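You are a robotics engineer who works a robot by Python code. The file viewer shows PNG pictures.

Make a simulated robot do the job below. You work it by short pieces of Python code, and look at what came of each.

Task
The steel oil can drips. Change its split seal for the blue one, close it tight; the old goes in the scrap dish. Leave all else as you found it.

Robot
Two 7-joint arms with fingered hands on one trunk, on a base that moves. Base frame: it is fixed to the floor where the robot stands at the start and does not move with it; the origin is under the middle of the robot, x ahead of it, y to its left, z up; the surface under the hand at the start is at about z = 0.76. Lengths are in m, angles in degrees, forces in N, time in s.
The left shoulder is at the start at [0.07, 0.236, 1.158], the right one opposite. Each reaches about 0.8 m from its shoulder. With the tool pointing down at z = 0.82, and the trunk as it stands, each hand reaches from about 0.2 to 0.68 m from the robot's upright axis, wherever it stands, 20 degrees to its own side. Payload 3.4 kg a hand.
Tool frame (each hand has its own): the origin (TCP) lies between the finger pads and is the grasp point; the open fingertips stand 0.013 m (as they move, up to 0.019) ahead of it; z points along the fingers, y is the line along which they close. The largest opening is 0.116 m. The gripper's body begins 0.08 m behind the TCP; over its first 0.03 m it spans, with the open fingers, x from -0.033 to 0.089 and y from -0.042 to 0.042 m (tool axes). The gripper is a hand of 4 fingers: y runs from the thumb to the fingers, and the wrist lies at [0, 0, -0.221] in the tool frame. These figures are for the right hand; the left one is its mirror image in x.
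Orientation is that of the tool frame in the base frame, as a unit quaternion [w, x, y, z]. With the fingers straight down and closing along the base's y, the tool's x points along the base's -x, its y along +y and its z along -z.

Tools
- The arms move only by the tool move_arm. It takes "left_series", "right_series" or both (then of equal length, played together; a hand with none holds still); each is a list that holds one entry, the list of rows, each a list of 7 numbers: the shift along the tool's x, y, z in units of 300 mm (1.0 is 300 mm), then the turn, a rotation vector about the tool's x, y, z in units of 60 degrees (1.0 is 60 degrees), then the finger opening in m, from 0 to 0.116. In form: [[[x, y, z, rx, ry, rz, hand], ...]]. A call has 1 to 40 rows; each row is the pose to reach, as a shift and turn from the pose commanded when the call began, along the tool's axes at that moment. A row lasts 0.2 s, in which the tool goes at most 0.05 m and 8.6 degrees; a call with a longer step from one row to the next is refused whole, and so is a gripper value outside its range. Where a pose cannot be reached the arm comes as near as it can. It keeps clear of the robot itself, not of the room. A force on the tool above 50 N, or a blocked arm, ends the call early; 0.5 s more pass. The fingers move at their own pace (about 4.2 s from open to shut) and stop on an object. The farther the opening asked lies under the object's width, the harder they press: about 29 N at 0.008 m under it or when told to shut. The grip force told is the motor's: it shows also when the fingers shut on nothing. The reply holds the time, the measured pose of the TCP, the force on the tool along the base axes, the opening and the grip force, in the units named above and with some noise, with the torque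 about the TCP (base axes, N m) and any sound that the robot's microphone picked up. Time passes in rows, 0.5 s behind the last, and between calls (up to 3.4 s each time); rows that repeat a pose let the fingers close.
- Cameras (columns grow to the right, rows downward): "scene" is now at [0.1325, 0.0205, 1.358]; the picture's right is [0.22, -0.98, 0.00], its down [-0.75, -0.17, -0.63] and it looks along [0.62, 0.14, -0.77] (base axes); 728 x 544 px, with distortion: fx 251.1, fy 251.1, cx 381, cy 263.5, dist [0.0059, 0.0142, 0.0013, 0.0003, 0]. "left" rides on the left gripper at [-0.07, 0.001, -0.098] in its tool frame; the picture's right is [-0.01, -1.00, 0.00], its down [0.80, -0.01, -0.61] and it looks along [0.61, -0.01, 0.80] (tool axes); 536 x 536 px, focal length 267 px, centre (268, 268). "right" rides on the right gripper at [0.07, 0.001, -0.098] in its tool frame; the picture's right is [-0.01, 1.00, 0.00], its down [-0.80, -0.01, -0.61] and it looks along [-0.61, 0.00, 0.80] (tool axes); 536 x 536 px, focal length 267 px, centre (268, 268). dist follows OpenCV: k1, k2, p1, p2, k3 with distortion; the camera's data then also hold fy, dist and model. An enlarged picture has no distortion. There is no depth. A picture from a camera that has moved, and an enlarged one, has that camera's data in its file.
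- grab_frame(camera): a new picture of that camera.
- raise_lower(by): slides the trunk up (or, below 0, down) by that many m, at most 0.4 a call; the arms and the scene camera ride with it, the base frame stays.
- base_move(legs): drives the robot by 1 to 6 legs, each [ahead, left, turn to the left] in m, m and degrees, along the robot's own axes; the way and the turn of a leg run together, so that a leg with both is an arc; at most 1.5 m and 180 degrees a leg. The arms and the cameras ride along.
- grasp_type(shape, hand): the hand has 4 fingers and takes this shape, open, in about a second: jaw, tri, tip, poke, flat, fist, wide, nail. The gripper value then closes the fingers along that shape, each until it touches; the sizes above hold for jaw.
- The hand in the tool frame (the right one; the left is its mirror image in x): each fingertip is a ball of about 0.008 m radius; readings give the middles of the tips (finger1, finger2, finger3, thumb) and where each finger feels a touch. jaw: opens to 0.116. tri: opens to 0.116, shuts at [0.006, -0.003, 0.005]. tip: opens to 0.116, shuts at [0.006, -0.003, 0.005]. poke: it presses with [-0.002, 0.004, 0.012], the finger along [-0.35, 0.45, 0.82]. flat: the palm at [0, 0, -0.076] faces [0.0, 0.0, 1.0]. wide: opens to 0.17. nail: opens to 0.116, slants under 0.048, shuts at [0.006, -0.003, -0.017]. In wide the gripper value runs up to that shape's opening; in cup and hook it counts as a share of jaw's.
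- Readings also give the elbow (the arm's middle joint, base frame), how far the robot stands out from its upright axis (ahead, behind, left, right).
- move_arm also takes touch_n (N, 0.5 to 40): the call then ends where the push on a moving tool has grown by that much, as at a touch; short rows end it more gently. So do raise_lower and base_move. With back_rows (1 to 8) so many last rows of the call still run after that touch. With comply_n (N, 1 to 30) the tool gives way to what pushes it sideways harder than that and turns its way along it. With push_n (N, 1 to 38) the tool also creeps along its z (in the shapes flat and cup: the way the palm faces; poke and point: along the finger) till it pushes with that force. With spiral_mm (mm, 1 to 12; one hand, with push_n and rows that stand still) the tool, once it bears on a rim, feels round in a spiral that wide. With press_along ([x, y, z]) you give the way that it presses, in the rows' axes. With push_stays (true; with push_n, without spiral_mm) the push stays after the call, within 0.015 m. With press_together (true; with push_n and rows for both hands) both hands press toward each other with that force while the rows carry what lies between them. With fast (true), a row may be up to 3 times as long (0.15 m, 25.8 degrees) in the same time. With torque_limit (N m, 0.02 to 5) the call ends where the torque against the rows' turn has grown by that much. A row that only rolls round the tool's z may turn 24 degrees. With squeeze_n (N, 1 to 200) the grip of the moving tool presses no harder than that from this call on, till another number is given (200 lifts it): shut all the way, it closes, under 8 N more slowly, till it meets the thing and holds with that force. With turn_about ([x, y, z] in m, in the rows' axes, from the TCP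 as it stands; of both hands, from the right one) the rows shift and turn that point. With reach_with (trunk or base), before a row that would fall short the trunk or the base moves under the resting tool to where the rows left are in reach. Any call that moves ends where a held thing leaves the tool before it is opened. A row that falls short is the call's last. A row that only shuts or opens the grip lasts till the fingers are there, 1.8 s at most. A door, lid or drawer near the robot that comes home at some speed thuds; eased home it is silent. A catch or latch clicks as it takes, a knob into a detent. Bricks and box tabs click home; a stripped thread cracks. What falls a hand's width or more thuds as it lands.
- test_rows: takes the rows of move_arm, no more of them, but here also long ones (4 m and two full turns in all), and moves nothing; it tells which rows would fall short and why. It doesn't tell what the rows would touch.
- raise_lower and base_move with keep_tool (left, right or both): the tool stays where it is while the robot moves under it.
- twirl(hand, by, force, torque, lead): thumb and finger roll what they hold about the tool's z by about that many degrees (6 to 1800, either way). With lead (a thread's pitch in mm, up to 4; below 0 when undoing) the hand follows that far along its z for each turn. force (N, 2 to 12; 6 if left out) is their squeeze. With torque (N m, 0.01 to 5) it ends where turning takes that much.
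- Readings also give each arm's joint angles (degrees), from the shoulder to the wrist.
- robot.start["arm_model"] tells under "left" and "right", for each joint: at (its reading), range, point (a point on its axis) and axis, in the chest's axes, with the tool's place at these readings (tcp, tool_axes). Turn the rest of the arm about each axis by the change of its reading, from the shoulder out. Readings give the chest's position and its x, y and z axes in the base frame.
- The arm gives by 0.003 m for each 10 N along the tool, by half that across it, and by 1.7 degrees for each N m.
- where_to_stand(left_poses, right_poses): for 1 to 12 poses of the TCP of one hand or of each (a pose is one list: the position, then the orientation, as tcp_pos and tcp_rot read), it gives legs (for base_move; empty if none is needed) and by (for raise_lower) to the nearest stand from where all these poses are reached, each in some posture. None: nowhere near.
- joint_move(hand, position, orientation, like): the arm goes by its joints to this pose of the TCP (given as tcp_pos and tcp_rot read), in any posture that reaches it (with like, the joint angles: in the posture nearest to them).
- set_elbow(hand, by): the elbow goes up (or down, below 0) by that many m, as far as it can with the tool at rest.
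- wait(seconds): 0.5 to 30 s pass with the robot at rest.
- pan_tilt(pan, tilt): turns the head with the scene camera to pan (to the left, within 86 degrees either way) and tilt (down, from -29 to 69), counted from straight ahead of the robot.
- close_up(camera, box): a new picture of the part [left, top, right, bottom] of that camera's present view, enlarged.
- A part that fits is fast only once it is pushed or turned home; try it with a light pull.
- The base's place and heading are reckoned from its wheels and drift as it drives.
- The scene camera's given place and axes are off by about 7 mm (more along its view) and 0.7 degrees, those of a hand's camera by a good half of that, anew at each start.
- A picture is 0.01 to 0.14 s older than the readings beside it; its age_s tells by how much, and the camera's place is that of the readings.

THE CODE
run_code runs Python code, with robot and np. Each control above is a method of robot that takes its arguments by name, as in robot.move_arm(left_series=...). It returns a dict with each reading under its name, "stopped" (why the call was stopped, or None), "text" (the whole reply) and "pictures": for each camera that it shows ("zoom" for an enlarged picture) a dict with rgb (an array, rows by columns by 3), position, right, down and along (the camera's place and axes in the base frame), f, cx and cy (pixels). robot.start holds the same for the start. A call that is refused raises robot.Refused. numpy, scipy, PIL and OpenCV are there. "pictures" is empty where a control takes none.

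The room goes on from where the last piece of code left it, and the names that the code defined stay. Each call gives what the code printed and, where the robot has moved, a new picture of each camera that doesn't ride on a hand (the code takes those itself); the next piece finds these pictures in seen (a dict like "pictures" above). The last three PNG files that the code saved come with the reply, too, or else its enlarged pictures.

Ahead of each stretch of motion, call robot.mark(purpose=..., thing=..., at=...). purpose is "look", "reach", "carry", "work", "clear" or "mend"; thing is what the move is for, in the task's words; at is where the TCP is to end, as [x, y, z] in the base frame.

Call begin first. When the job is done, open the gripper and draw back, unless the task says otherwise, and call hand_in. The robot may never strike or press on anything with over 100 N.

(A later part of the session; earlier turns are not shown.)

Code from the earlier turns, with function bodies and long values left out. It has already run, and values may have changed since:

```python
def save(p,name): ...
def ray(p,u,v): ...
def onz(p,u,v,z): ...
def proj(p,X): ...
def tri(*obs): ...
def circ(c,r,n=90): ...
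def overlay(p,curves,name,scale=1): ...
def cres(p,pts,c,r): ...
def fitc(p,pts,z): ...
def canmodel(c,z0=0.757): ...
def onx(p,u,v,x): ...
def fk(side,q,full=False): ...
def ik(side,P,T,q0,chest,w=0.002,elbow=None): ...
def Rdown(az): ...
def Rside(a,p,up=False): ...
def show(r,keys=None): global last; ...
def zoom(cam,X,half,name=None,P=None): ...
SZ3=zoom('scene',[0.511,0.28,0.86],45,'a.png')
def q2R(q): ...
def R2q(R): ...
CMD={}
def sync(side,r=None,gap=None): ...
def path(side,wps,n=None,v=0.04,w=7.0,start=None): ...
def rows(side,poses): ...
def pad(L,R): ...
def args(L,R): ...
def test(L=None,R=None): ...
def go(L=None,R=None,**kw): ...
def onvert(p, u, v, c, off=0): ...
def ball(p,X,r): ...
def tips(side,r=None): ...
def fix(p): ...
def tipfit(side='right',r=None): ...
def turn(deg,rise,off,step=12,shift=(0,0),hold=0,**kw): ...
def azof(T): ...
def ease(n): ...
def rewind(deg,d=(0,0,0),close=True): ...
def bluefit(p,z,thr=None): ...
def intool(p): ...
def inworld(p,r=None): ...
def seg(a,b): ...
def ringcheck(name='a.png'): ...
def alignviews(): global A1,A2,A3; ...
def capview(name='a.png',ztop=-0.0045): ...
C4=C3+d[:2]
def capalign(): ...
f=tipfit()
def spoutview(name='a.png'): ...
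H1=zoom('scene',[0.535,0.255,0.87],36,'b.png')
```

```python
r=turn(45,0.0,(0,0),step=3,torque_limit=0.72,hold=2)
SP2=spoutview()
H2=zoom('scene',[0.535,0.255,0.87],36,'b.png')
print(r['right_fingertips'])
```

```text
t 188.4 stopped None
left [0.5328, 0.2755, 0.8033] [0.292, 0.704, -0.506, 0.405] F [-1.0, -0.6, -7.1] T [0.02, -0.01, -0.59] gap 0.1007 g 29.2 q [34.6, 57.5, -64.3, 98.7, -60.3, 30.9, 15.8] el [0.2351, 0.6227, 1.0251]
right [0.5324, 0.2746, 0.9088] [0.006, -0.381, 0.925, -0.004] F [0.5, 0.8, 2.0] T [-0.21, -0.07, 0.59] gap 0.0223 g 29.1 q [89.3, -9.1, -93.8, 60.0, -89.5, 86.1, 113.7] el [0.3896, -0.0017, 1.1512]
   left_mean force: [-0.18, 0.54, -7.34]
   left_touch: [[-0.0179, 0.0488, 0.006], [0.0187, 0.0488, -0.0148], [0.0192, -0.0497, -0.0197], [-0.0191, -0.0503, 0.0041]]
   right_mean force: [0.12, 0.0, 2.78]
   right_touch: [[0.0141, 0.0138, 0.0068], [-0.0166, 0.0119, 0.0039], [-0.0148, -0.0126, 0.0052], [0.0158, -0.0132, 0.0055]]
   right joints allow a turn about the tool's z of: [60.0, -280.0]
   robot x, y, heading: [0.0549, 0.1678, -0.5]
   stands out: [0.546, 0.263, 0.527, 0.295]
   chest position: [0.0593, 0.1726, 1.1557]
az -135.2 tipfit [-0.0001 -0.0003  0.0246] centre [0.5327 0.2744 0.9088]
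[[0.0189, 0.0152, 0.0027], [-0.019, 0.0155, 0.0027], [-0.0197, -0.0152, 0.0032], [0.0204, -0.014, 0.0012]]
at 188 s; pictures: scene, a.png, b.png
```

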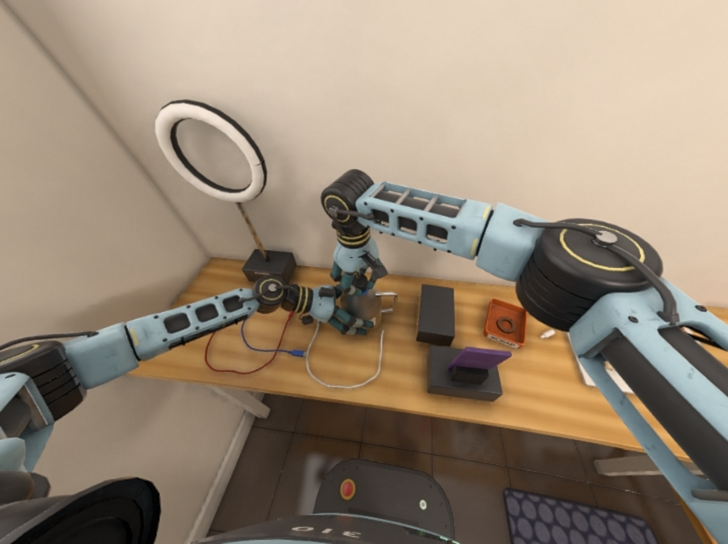

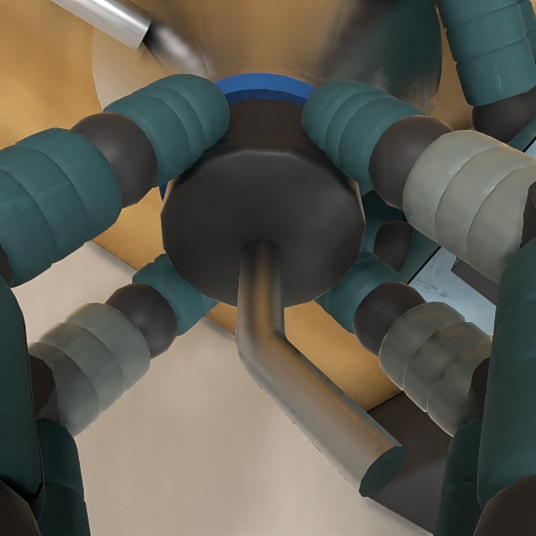

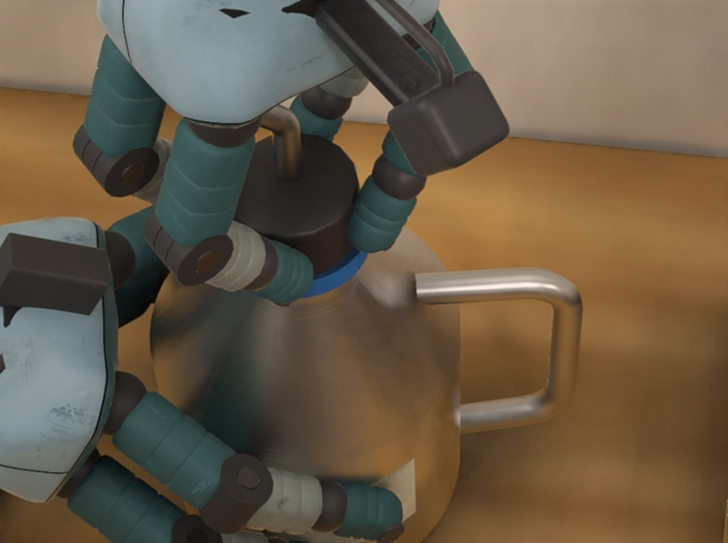

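```python
r=turn(54,0.0,(0,0),step=3,torque_limit=0.55,hold=2)
SP3=spoutview()
H3=zoom('scene',[0.535,0.255,0.87],36,'b.png')
print(r['right_fingertips'])
```

```text
t 191.2 stopped stopped in row 11 (right hand): the torque grew by the amount asked; the commanded pose is now the measured one
left [0.5311, 0.2753, 0.8026] [0.297, 0.7, -0.51, 0.402] F [-0.1, -0.4, -6.5] T [-0.03, -0.02, -0.37] gap 0.1008 g 29.0 q [34.4, 57.4, -64.0, 98.4, -59.8, 31.8, 15.1] el [0.2351, 0.6227, 1.0251]
right [0.5328, 0.2753, 0.9103] [0.003, -0.151, 0.988, -0.008] F [-0.5, -0.3, 0.2] T [-0.05, 0.05, 0.39] gap 0.0208 g 29.2 q [89.5, -9.9, -94.1, 59.1, -89.2, 86.7, 141.0] el [0.3868, 0.005, 1.1539]
   left_touch: [[-0.0174, 0.0495, 0.0065], [0.0184, 0.0491, -0.016], [0.0185, -0.0499, -0.0205], [-0.0191, -0.0499, 0.0036]]
   right_touch: [[0.0146, 0.0137, 0.0081], [-0.0161, 0.0133, 0.0039], [-0.0156, -0.0132, 0.006], [0.0156, -0.0102, 0.0026]]
   right joints allow a turn about the tool's z of: [30.0, -310.0]
   robot x, y, heading: [0.0549, 0.1678, -0.5]
   stands out: [0.545, 0.263, 0.527, 0.295]
   chest position: [0.0597, 0.1728, 1.1557]
   stopped in row 11 (right hand): the torque grew by the amount asked; the commanded pose is now the measured one
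az -162.6 tipfit [-0.0007  0.0004  0.0247] centre [0.5334 0.2759 0.9103]
[[0.0189, 0.0152, 0.0027], [-0.0192, 0.0169, 0.0039], [-0.0197, -0.0152, 0.0032], [0.0199, -0.0133, 0.0023]]
at 191 s; pictures: scene, a.png, b.png
```

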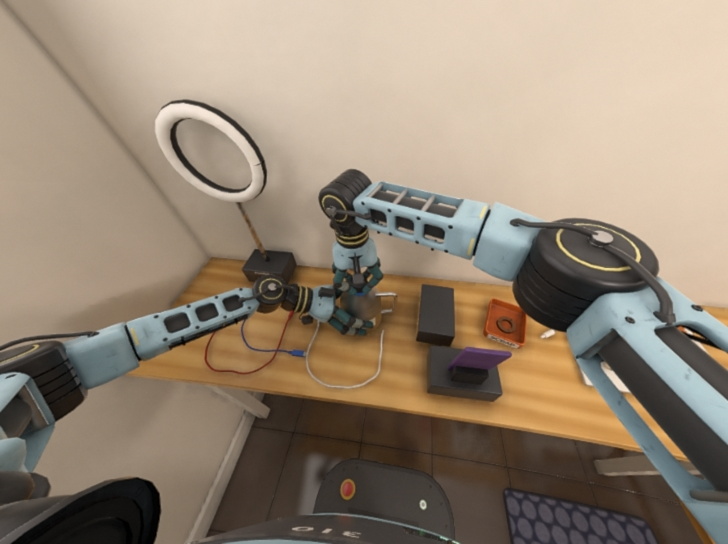

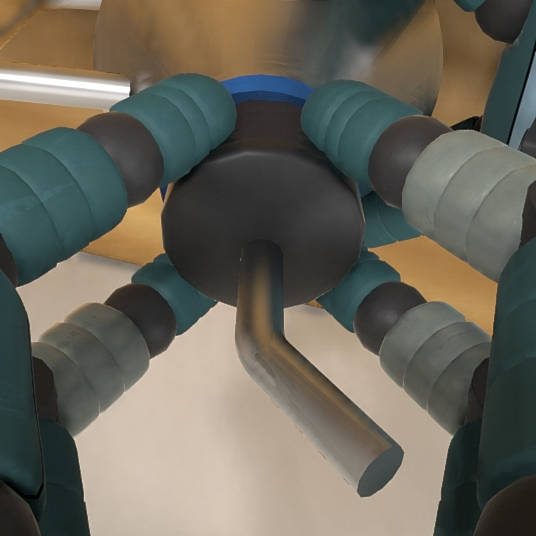

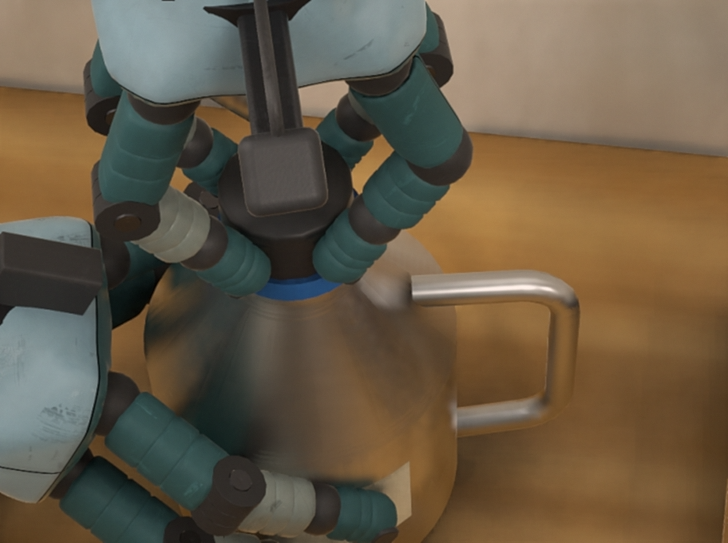

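```python
r=rewind(-35,(0.0005,0.0003,0.0033))
SP4=spoutview('c.png')
H4=zoom('scene',[0.535,0.255,0.87],36,'b.png')
```

```text
t 193.9 stopped None
left [0.5321, 0.2749, 0.8033] [0.297, 0.701, -0.509, 0.402] F [-0.2, -0.1, -4.8] T [-0.01, -0.02, -0.14] gap 0.1008 g 29.0 q [34.6, 57.3, -64.1, 98.3, -59.9, 31.7, 15.4] el [0.2373, 0.6189, 1.0203]
right [0.5336, 0.2749, 0.9105] [0.003, -0.436, 0.9, 0.003] F [0.5, 1.3, 0.0] T [0.07, 0.0, 0.12] gap 0.0209 g 28.5 q [89.4, -9.0, -93.5, 59.7, -89.0, 86.2, 106.5] el [0.386, 0.0045, 1.1528]
   left_mean force: [-0.14, -0.18, -4.43]
   left_touch: [[-0.0178, 0.0489, 0.0062], [0.0194, 0.0495, -0.0149], [0.0189, -0.0495, -0.02], [-0.0182, -0.0503, 0.0038]]
   right_mean force: [0.34, 0.61, 0.32]
   right_touch: [[0.015, 0.012, 0.0031], [-0.0163, 0.0122, 0.0021], [-0.0149, -0.0123, 0.0039], [0.0162, -0.0112, 0.0034]]
   right joints allow a turn about the tool's z of: [60.0, -270.0]
   robot x, y, heading: [0.0549, 0.1678, -0.5]
   stands out: [0.547, 0.263, 0.527, 0.294]
   chest position: [0.0597, 0.1727, 1.1556]
[[0.0189, 0.0152, 0.0027], [-0.0198, 0.0154, 0.0037], [-0.0193, -0.0156, 0.0044], [0.0197, -0.0156, 0.0029]] [-0.0002 -0.0002  0.0248]
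at 194 s; pictures: scene, c.png, b.png
```

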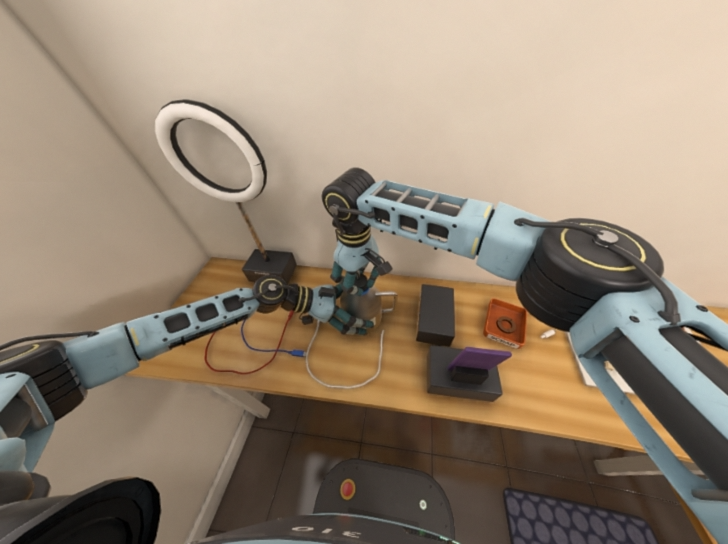

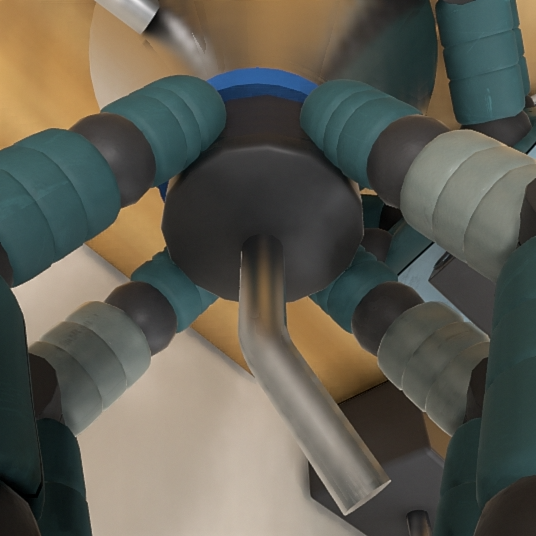

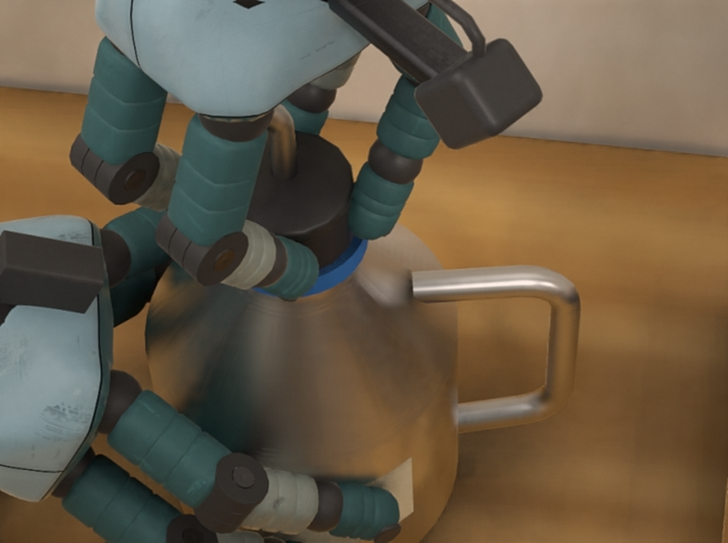

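```python
r=turn(45,0.0005,(0,0),step=2.5,torque_limit=0.9,hold=2)
SP5=spoutview('a.png')
H5=zoom('scene',[0.535,0.255,0.87],36,'b.png')
print(r['right_fingertips'])
```

```text
t 198.0 stopped stopped in row 10 (right hand): the torque grew by the amount asked; the commanded pose is now the measured one
left [0.531, 0.275, 0.8051] [0.311, 0.692, -0.521, 0.392] F [-0.5, -0.4, -6.7] T [0.01, 0.08, -0.55] gap 0.1003 g 29.3 q [35.3, 56.2, -63.4, 96.2, -58.4, 36.0, 13.4] el [0.2435, 0.6182, 1.0189]
right [0.5336, 0.2765, 0.9118] [0.003, -0.278, 0.961, 0.006] F [0.3, -0.2, 0.2] T [0.03, -0.09, 0.59] gap 0.0208 g 29.1 q [89.4, -9.0, -93.4, 59.6, -88.8, 86.0, 125.6] el [0.3888, 0.0008, 1.1523]
   left_touch: [[-0.0179, 0.0495, 0.0061], [0.0187, 0.0494, -0.015], [0.0191, -0.0503, -0.0196], [-0.0178, -0.0505, 0.0037]]
   right_touch: [[0.0159, 0.0109, 0.0038], [-0.0163, 0.0117, 0.0031], [-0.0148, -0.0123, 0.0042], [0.0158, -0.0112, 0.0008]]
   right joints allow a turn about the tool's z of: [40.0, -290.0]
   robot x, y, heading: [0.0549, 0.1678, -0.5]
   stands out: [0.546, 0.263, 0.524, 0.294]
   chest position: [0.0598, 0.172, 1.1561]
   stopped in row 10 (right hand): the torque grew by the amount asked; the commanded pose is now the measured one
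az -147.7 tipfit [-0.0008 -0.0002  0.0243] centre [0.5344 0.2767 0.9118]
[[0.0193, 0.0129, 0.0035], [-0.0198, 0.0154, 0.0037], [-0.0193, -0.0156, 0.0044], [0.0206, -0.0125, 0.002]]
at 198 s; pictures: scene, a.png, b.png
```

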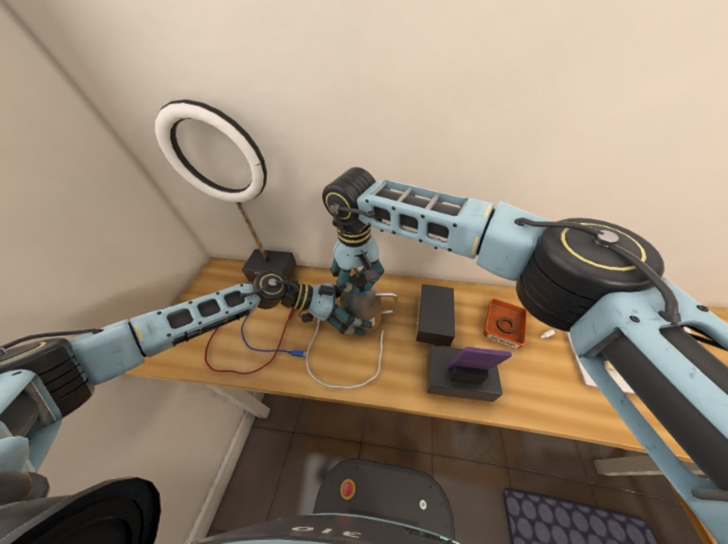

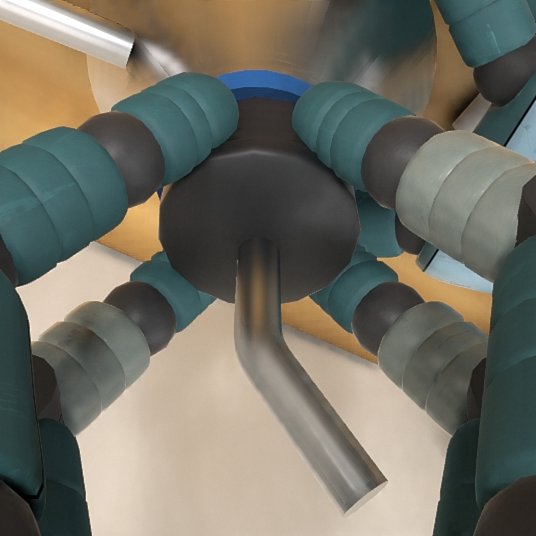

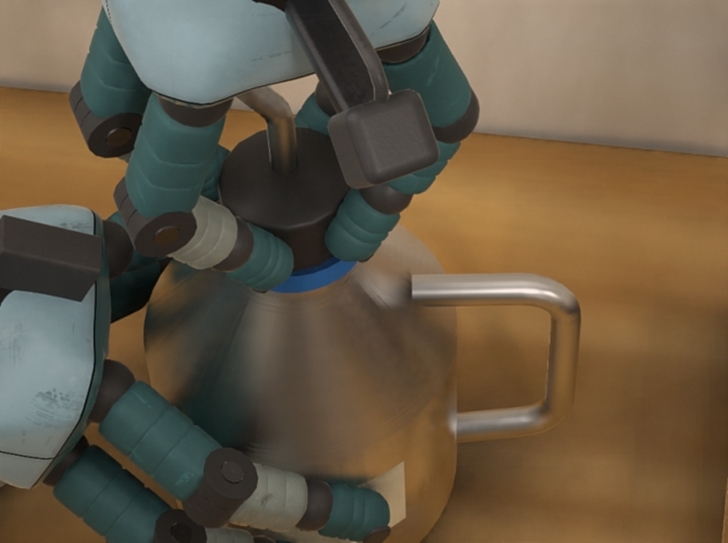

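```python
def oncyl(p,u,v,c,R):
    o,d=ray(p,u,v); a=d[:2]@d[:2]; b=2*d[:2]@(o[:2]-c); k=(o[:2]-c)@(o[:2]-c)-R*R; D=b*b-4*a*k
    return [o+d*t for t in ((-b-np.sqrt(D))/(2*a),(-b+np.sqrt(D))/(2*a))] if D>0 else None
def rel(p,base,tip,hand):
    q=intool(p)
    o,d=ray(q,*base); B=o+d*(-o[0]/d[0])      # spout base on plane x=0
    S=onz(q,*tip,B[2]-0.046); H=onz(q,*hand,B[2]+0.061)
    a=lambda X:np.degrees(np.arctan2(X[1]-B[1],X[0]))
    return round(a(S),1),round(a(H),1),round((a(S)-a(H))%360,1),round(np.hypot(*(S-B)[:2]),4),round(np.hypot(*(H-B)[:2]),4)
print('SP2',rel(SP2,(260,254),(382,472),(146,36)))
print('SP3',rel(SP3,(261,254),(381,470),(130,95)))
print('SP4',rel(SP4,(262,249),(368,497),(152,19)))
print('SP5',rel(SP5,(258,252),(365,498),(131,51)))
for n,p,t in (('H5',H5,(232,75)),):
    print(onz(p,412,290,0.857),onz(p,562,292,0.85))
print(onz(H1,412,283,0.857),onz(H1,560,280,0.85),onz(H4,413,286,0.857),onz(H4,562,283,0.85))
print(onz(SZ3,430,265,0.857),onz(SZ3,550,262,0.85))
```

```text
SP2 (np.float64(84.2), np.float64(-53.9), np.float64(138.1), np.float64(0.0159), np.float64(0.0356))
SP3 (np.float64(82.4), np.float64(-81.1), np.float64(163.6), np.float64(0.0156), np.float64(0.0357))
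SP4 (np.float64(115.2), np.float64(-48.0), np.float64(163.2), np.float64(0.0163), np.float64(0.0368))
SP5 (np.float64(110.6), np.float64(-62.5), np.float64(173.1), np.float64(0.0159), np.float64(0.037))
[0.5384 0.2396 0.857 ] [0.5486 0.192  0.85  ]
[0.5409 0.2399 0.857 ] [0.5531 0.193  0.85  ] [0.5398 0.2395 0.857 ] [0.552  0.1923 0.85  ]
[0.5196 0.2547 0.857 ] [0.5322 0.2079 0.85  ]
at 198 s; pictures: none, as the robot has not moved
```

```python
r=turn(17.5,0.0,(-0.0005,0),step=2.5,torque_limit=0.8,hold=2)
SP6=spoutview('a.png')
H6=zoom('scene',[0.535,0.255,0.87],36,'b.png')
print(r['right_fingertips'])
```

```text
t 200.0 stopped stopped in row 5 (right hand): the torque grew by the amount asked; the commanded pose is now the measured one
left [0.5311, 0.2743, 0.8051] [0.317, 0.685, -0.528, 0.389] F [-0.1, 0.9, -7.0] T [0.03, 0.07, -0.75] gap 0.1002 g 29.0 q [35.3, 55.7, -63.0, 95.3, -57.6, 37.7, 12.0] el [0.24, 0.6171, 1.0223]
right [0.5331, 0.2763, 0.9123] [0.003, -0.216, 0.976, 0.005] F [1.1, 0.4, 0.5] T [0.02, -0.04, 0.79] gap 0.0209 g 28.8 q [89.5, -8.9, -93.5, 59.9, -88.8, 86.0, 133.1] el [0.3888, 0.0008, 1.1523]
   left_touch: [[-0.018, 0.0485, 0.0045], [0.0182, 0.0486, -0.0147], [0.0178, -0.0494, -0.0198], [-0.019, -0.0508, 0.0041]]
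   right_touch: [[0.0149, 0.0104, 0.0033], [-0.0149, 0.0124, 0.0026], [-0.015, -0.013, 0.0041], [0.0173, -0.0094, 0.0019]]
   right joints allow a turn about the tool's z of: [30.0, -300.0]
   robot x, y, heading: [0.0549, 0.1678, -0.5]
   stands out: [0.545, 0.263, 0.522, 0.294]
   chest position: [0.0598, 0.172, 1.1561]
   stopped in row 5 (right hand): the torque grew by the amount asked; the commanded pose is now the measured one
az -155.0 tipfit [-0.0007 -0.      0.0242] centre [0.5337 0.2766 0.9123]
[[0.0193, 0.0129, 0.0035], [-0.0198, 0.0154, 0.0037], [-0.0188, -0.0155, 0.0032], [0.0206, -0.0125, 0.002]]
at 200 s; pictures: scene, a.png, b.png
```

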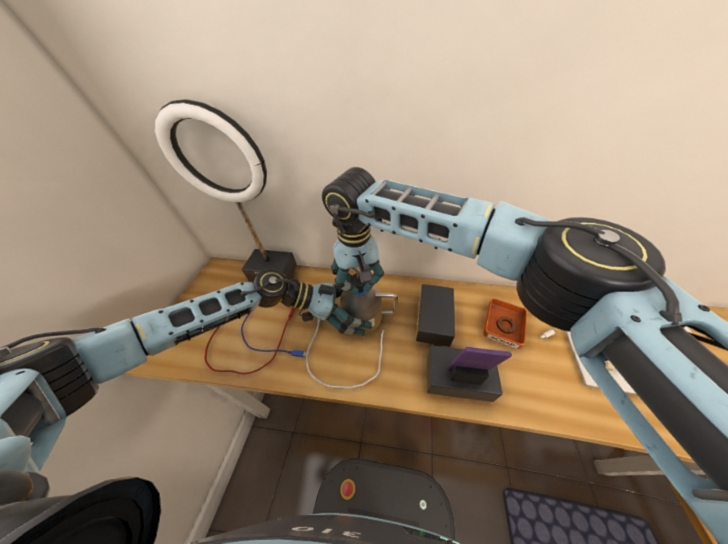

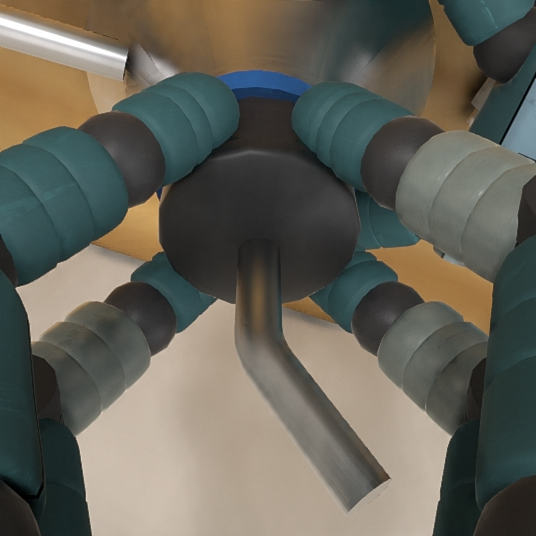

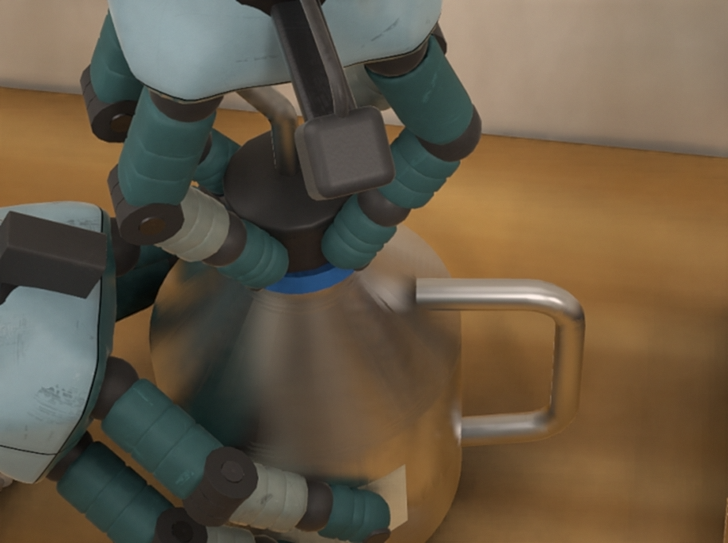

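```python
print('SP6',rel(SP6,(258,252),(368,495),(125,62)))
robot.mark(purpose='clear',thing='cap of the oil can',at=[0.52,0.16,1.05])
sync('left'); P,T,g=CMD['left']; Lp=[(P,T,g)]+[(P-[0,0,z],T,g) for z in (0.001,0.002,0.003,0.004)]
P,T,g=CMD['right']
Rp=[(P,T,0.052)]+path('right',[(P+[0,0,0.085],T,0.06),([0.52,0.16,1.05],T,0.09)],n=8,start=(P,T,0.052))
r=go(Lp,Rp)
z=zoom('scene',[0.535,0.275,0.86],48,'a.png')
```

```text
SP6 (np.float64(107.7), np.float64(-67.8), np.float64(175.4), np.float64(0.0159), np.float64(0.0376))
t 203.8 stopped None
left [0.5313, 0.2757, 0.8016] [0.311, 0.687, -0.525, 0.395] F [-1.8, -2.1, -0.6] T [0.17, -0.25, -0.01] gap 0.1003 g 29.4 q [34.7, 55.9, -62.9, 95.5, -57.8, 36.3, 11.8] el [0.2391, 0.6139, 1.0227]
right [0.5204, 0.159, 1.0492] [0.002, -0.205, 0.979, 0.005] F [-0.1, 0.4, 0.4] T [0.01, 0.01, 0.02] gap 0.0902 g 0.1 q [101.4, 15.3, -83.5, 84.4, -79.9, 99.7, 136.4] el [0.3851, -0.1127, 1.2136]
   left_touch: [[-0.0177, 0.049, 0.0059], [0.0185, 0.0491, -0.0157], [0.0189, -0.0501, -0.0203], [-0.0184, -0.05, 0.0035]]
   left joints allow a turn about the tool's z of: [190.0, -220.0]
   right joints allow a turn about the tool's z of: [40.0, -300.0]
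   robot x, y, heading: [0.0548, 0.1678, -0.5]
   stands out: [0.545, 0.263, 0.522, 0.343]
   chest position: [0.0575, 0.1715, 1.1561]
at 204 s; pictures: scene, a.png
```

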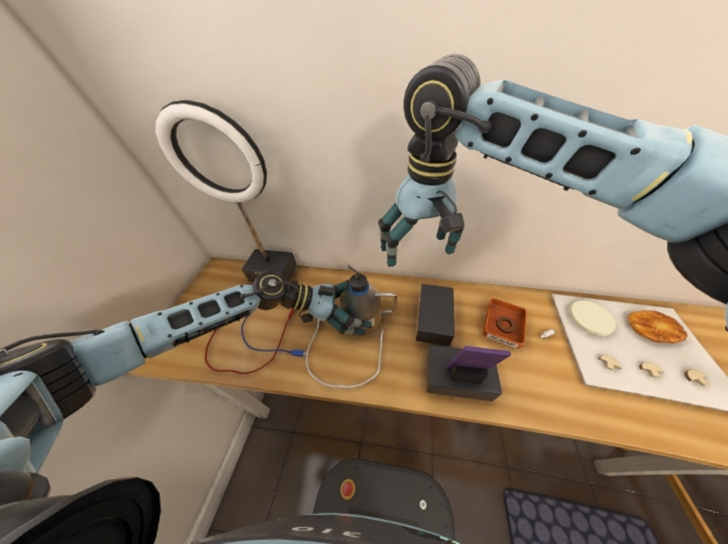

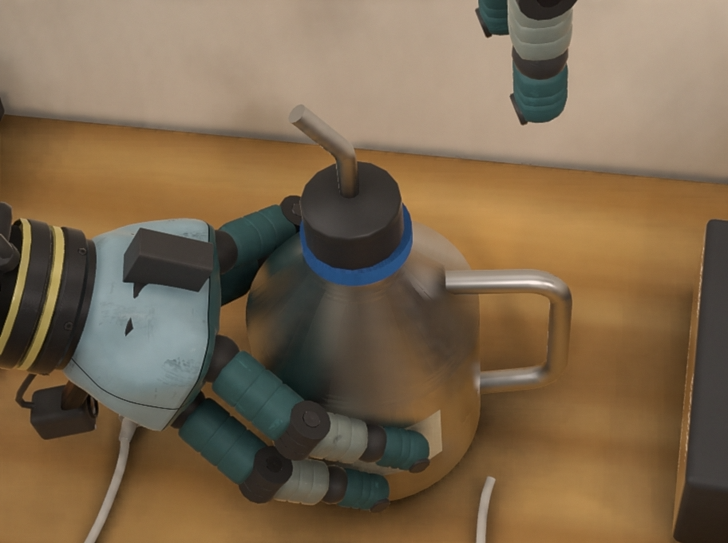

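```python
sync('left'); P,T,g=CMD['left']; E=P-0.14*T[:,2]
robot.mark(purpose='clear',thing='steel oil can',at=[float(x) for x in E])
r=go([(P,T,0.116)]+path('left',[(E,T,0.116)],n=7,start=(P,T,0.116)),None)
C5=np.array([0.534,0.275])
LZ3=zoom('left',[*C5,0.915],62,'a.png')
F1=zoom('scene',[0.50,0.33,0.78],95,'b.png')
F2=zoom('scene',[0.5,-0.15,0.78],95,'c.png')
```

```text
t 207.8 stopped None
left [0.4991, 0.393, 0.8719] [0.312, 0.69, -0.522, 0.393] F [0.1, -0.3, -0.6] T [-0.01, 0.02, 0.03] gap 0.1147 g 0.0 q [27.5, 78.6, -51.9, 103.3, -38.6, 46.9, 0.4] el [0.1832, 0.6691, 1.1003]
right [0.5187, 0.1594, 1.0497] [0.002, -0.205, 0.979, 0.005] F [-0.5, 0.3, -0.4] T [0.03, 0.01, 0.01] gap 0.0902 g 0.1 q [101.4, 15.3, -83.5, 84.5, -79.9, 99.7, 136.4] el [0.3851, -0.1127, 1.2136]
   left joints allow a turn about the tool's z of: [180.0, -170.0]
   robot x, y, heading: [0.0549, 0.1678, -0.5]
   stands out: [0.522, 0.263, 0.566, 0.343]
   chest position: [0.0572, 0.1721, 1.1543]
at 208 s; pictures: scene, a.png, b.png, c.png
```

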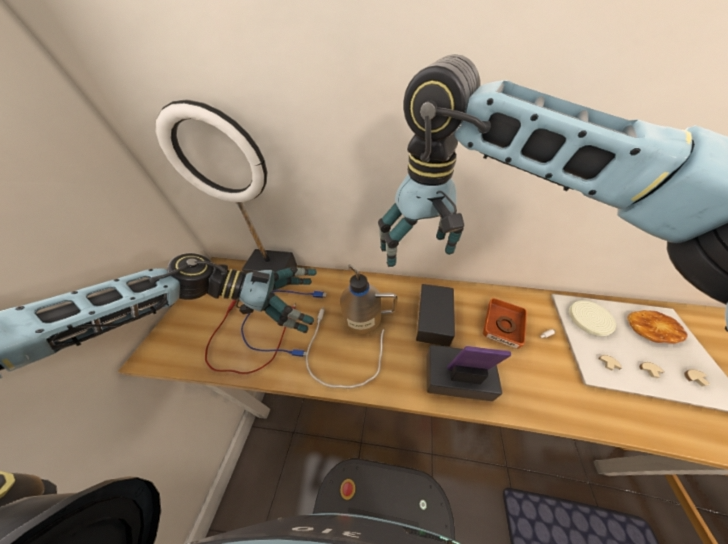

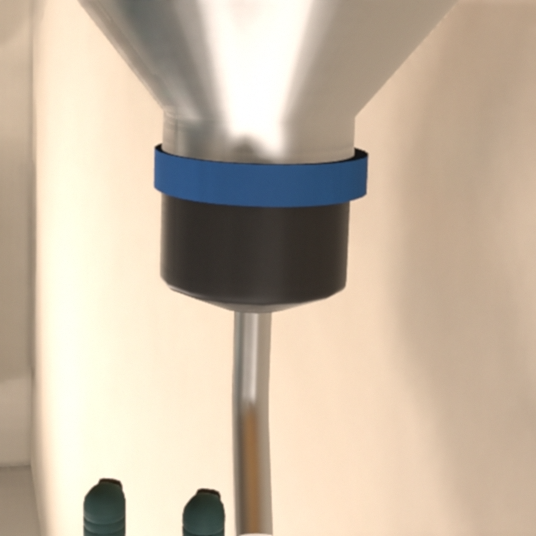

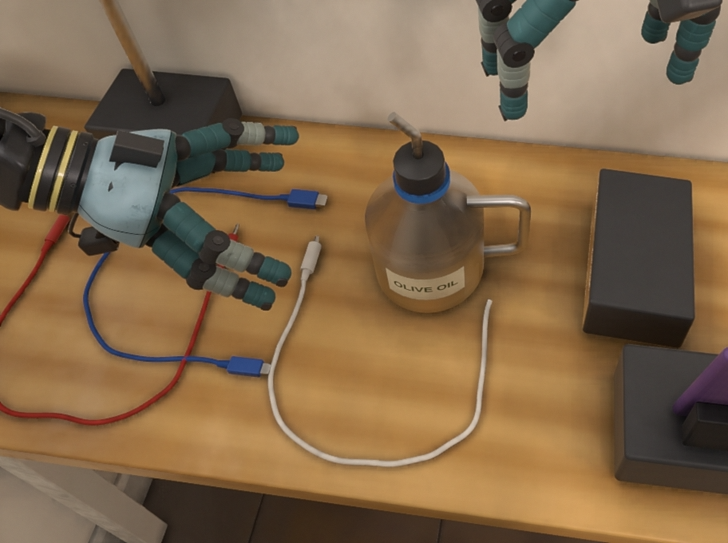

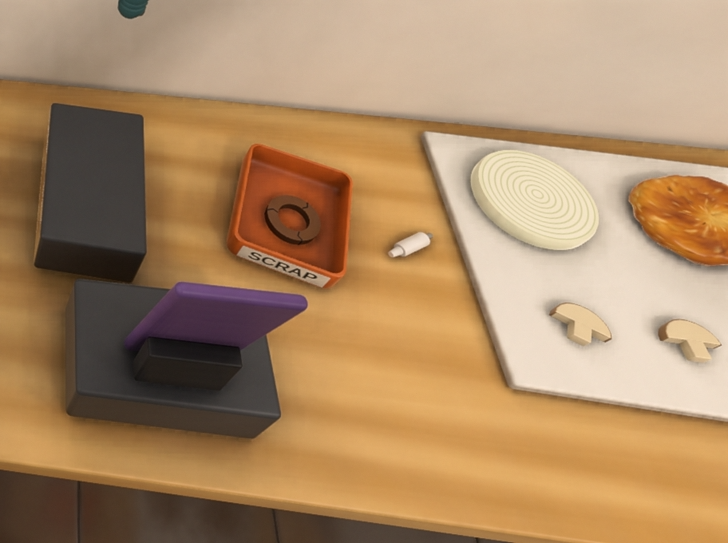

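```python
a=[onvert(LZ3,u,v,C5,o)[2] for u,v,o in ((258,164,.0224),(258,207,.0224),(254,305,.0197))]; print(a,a[2]-a[0],'at start 0.0284')
p=onz(F1,418,157,0.917); q=onz(SZ3,322,180,0.917); print(p,q,np.linalg.norm(p-q))
```

```text
[np.float64(0.8894144855428302), np.float64(0.8977125250363506), np.float64(0.9176717840237332)] 0.02825729848090297 at start 0.0284
[0.5311 0.2763 0.917 ] [0.5115 0.2915 0.917 ] 0.024882350537887066
at 208 s; pictures: none, as the robot has not moved
```

Request:
hand_in()

```text
Handed in.
```

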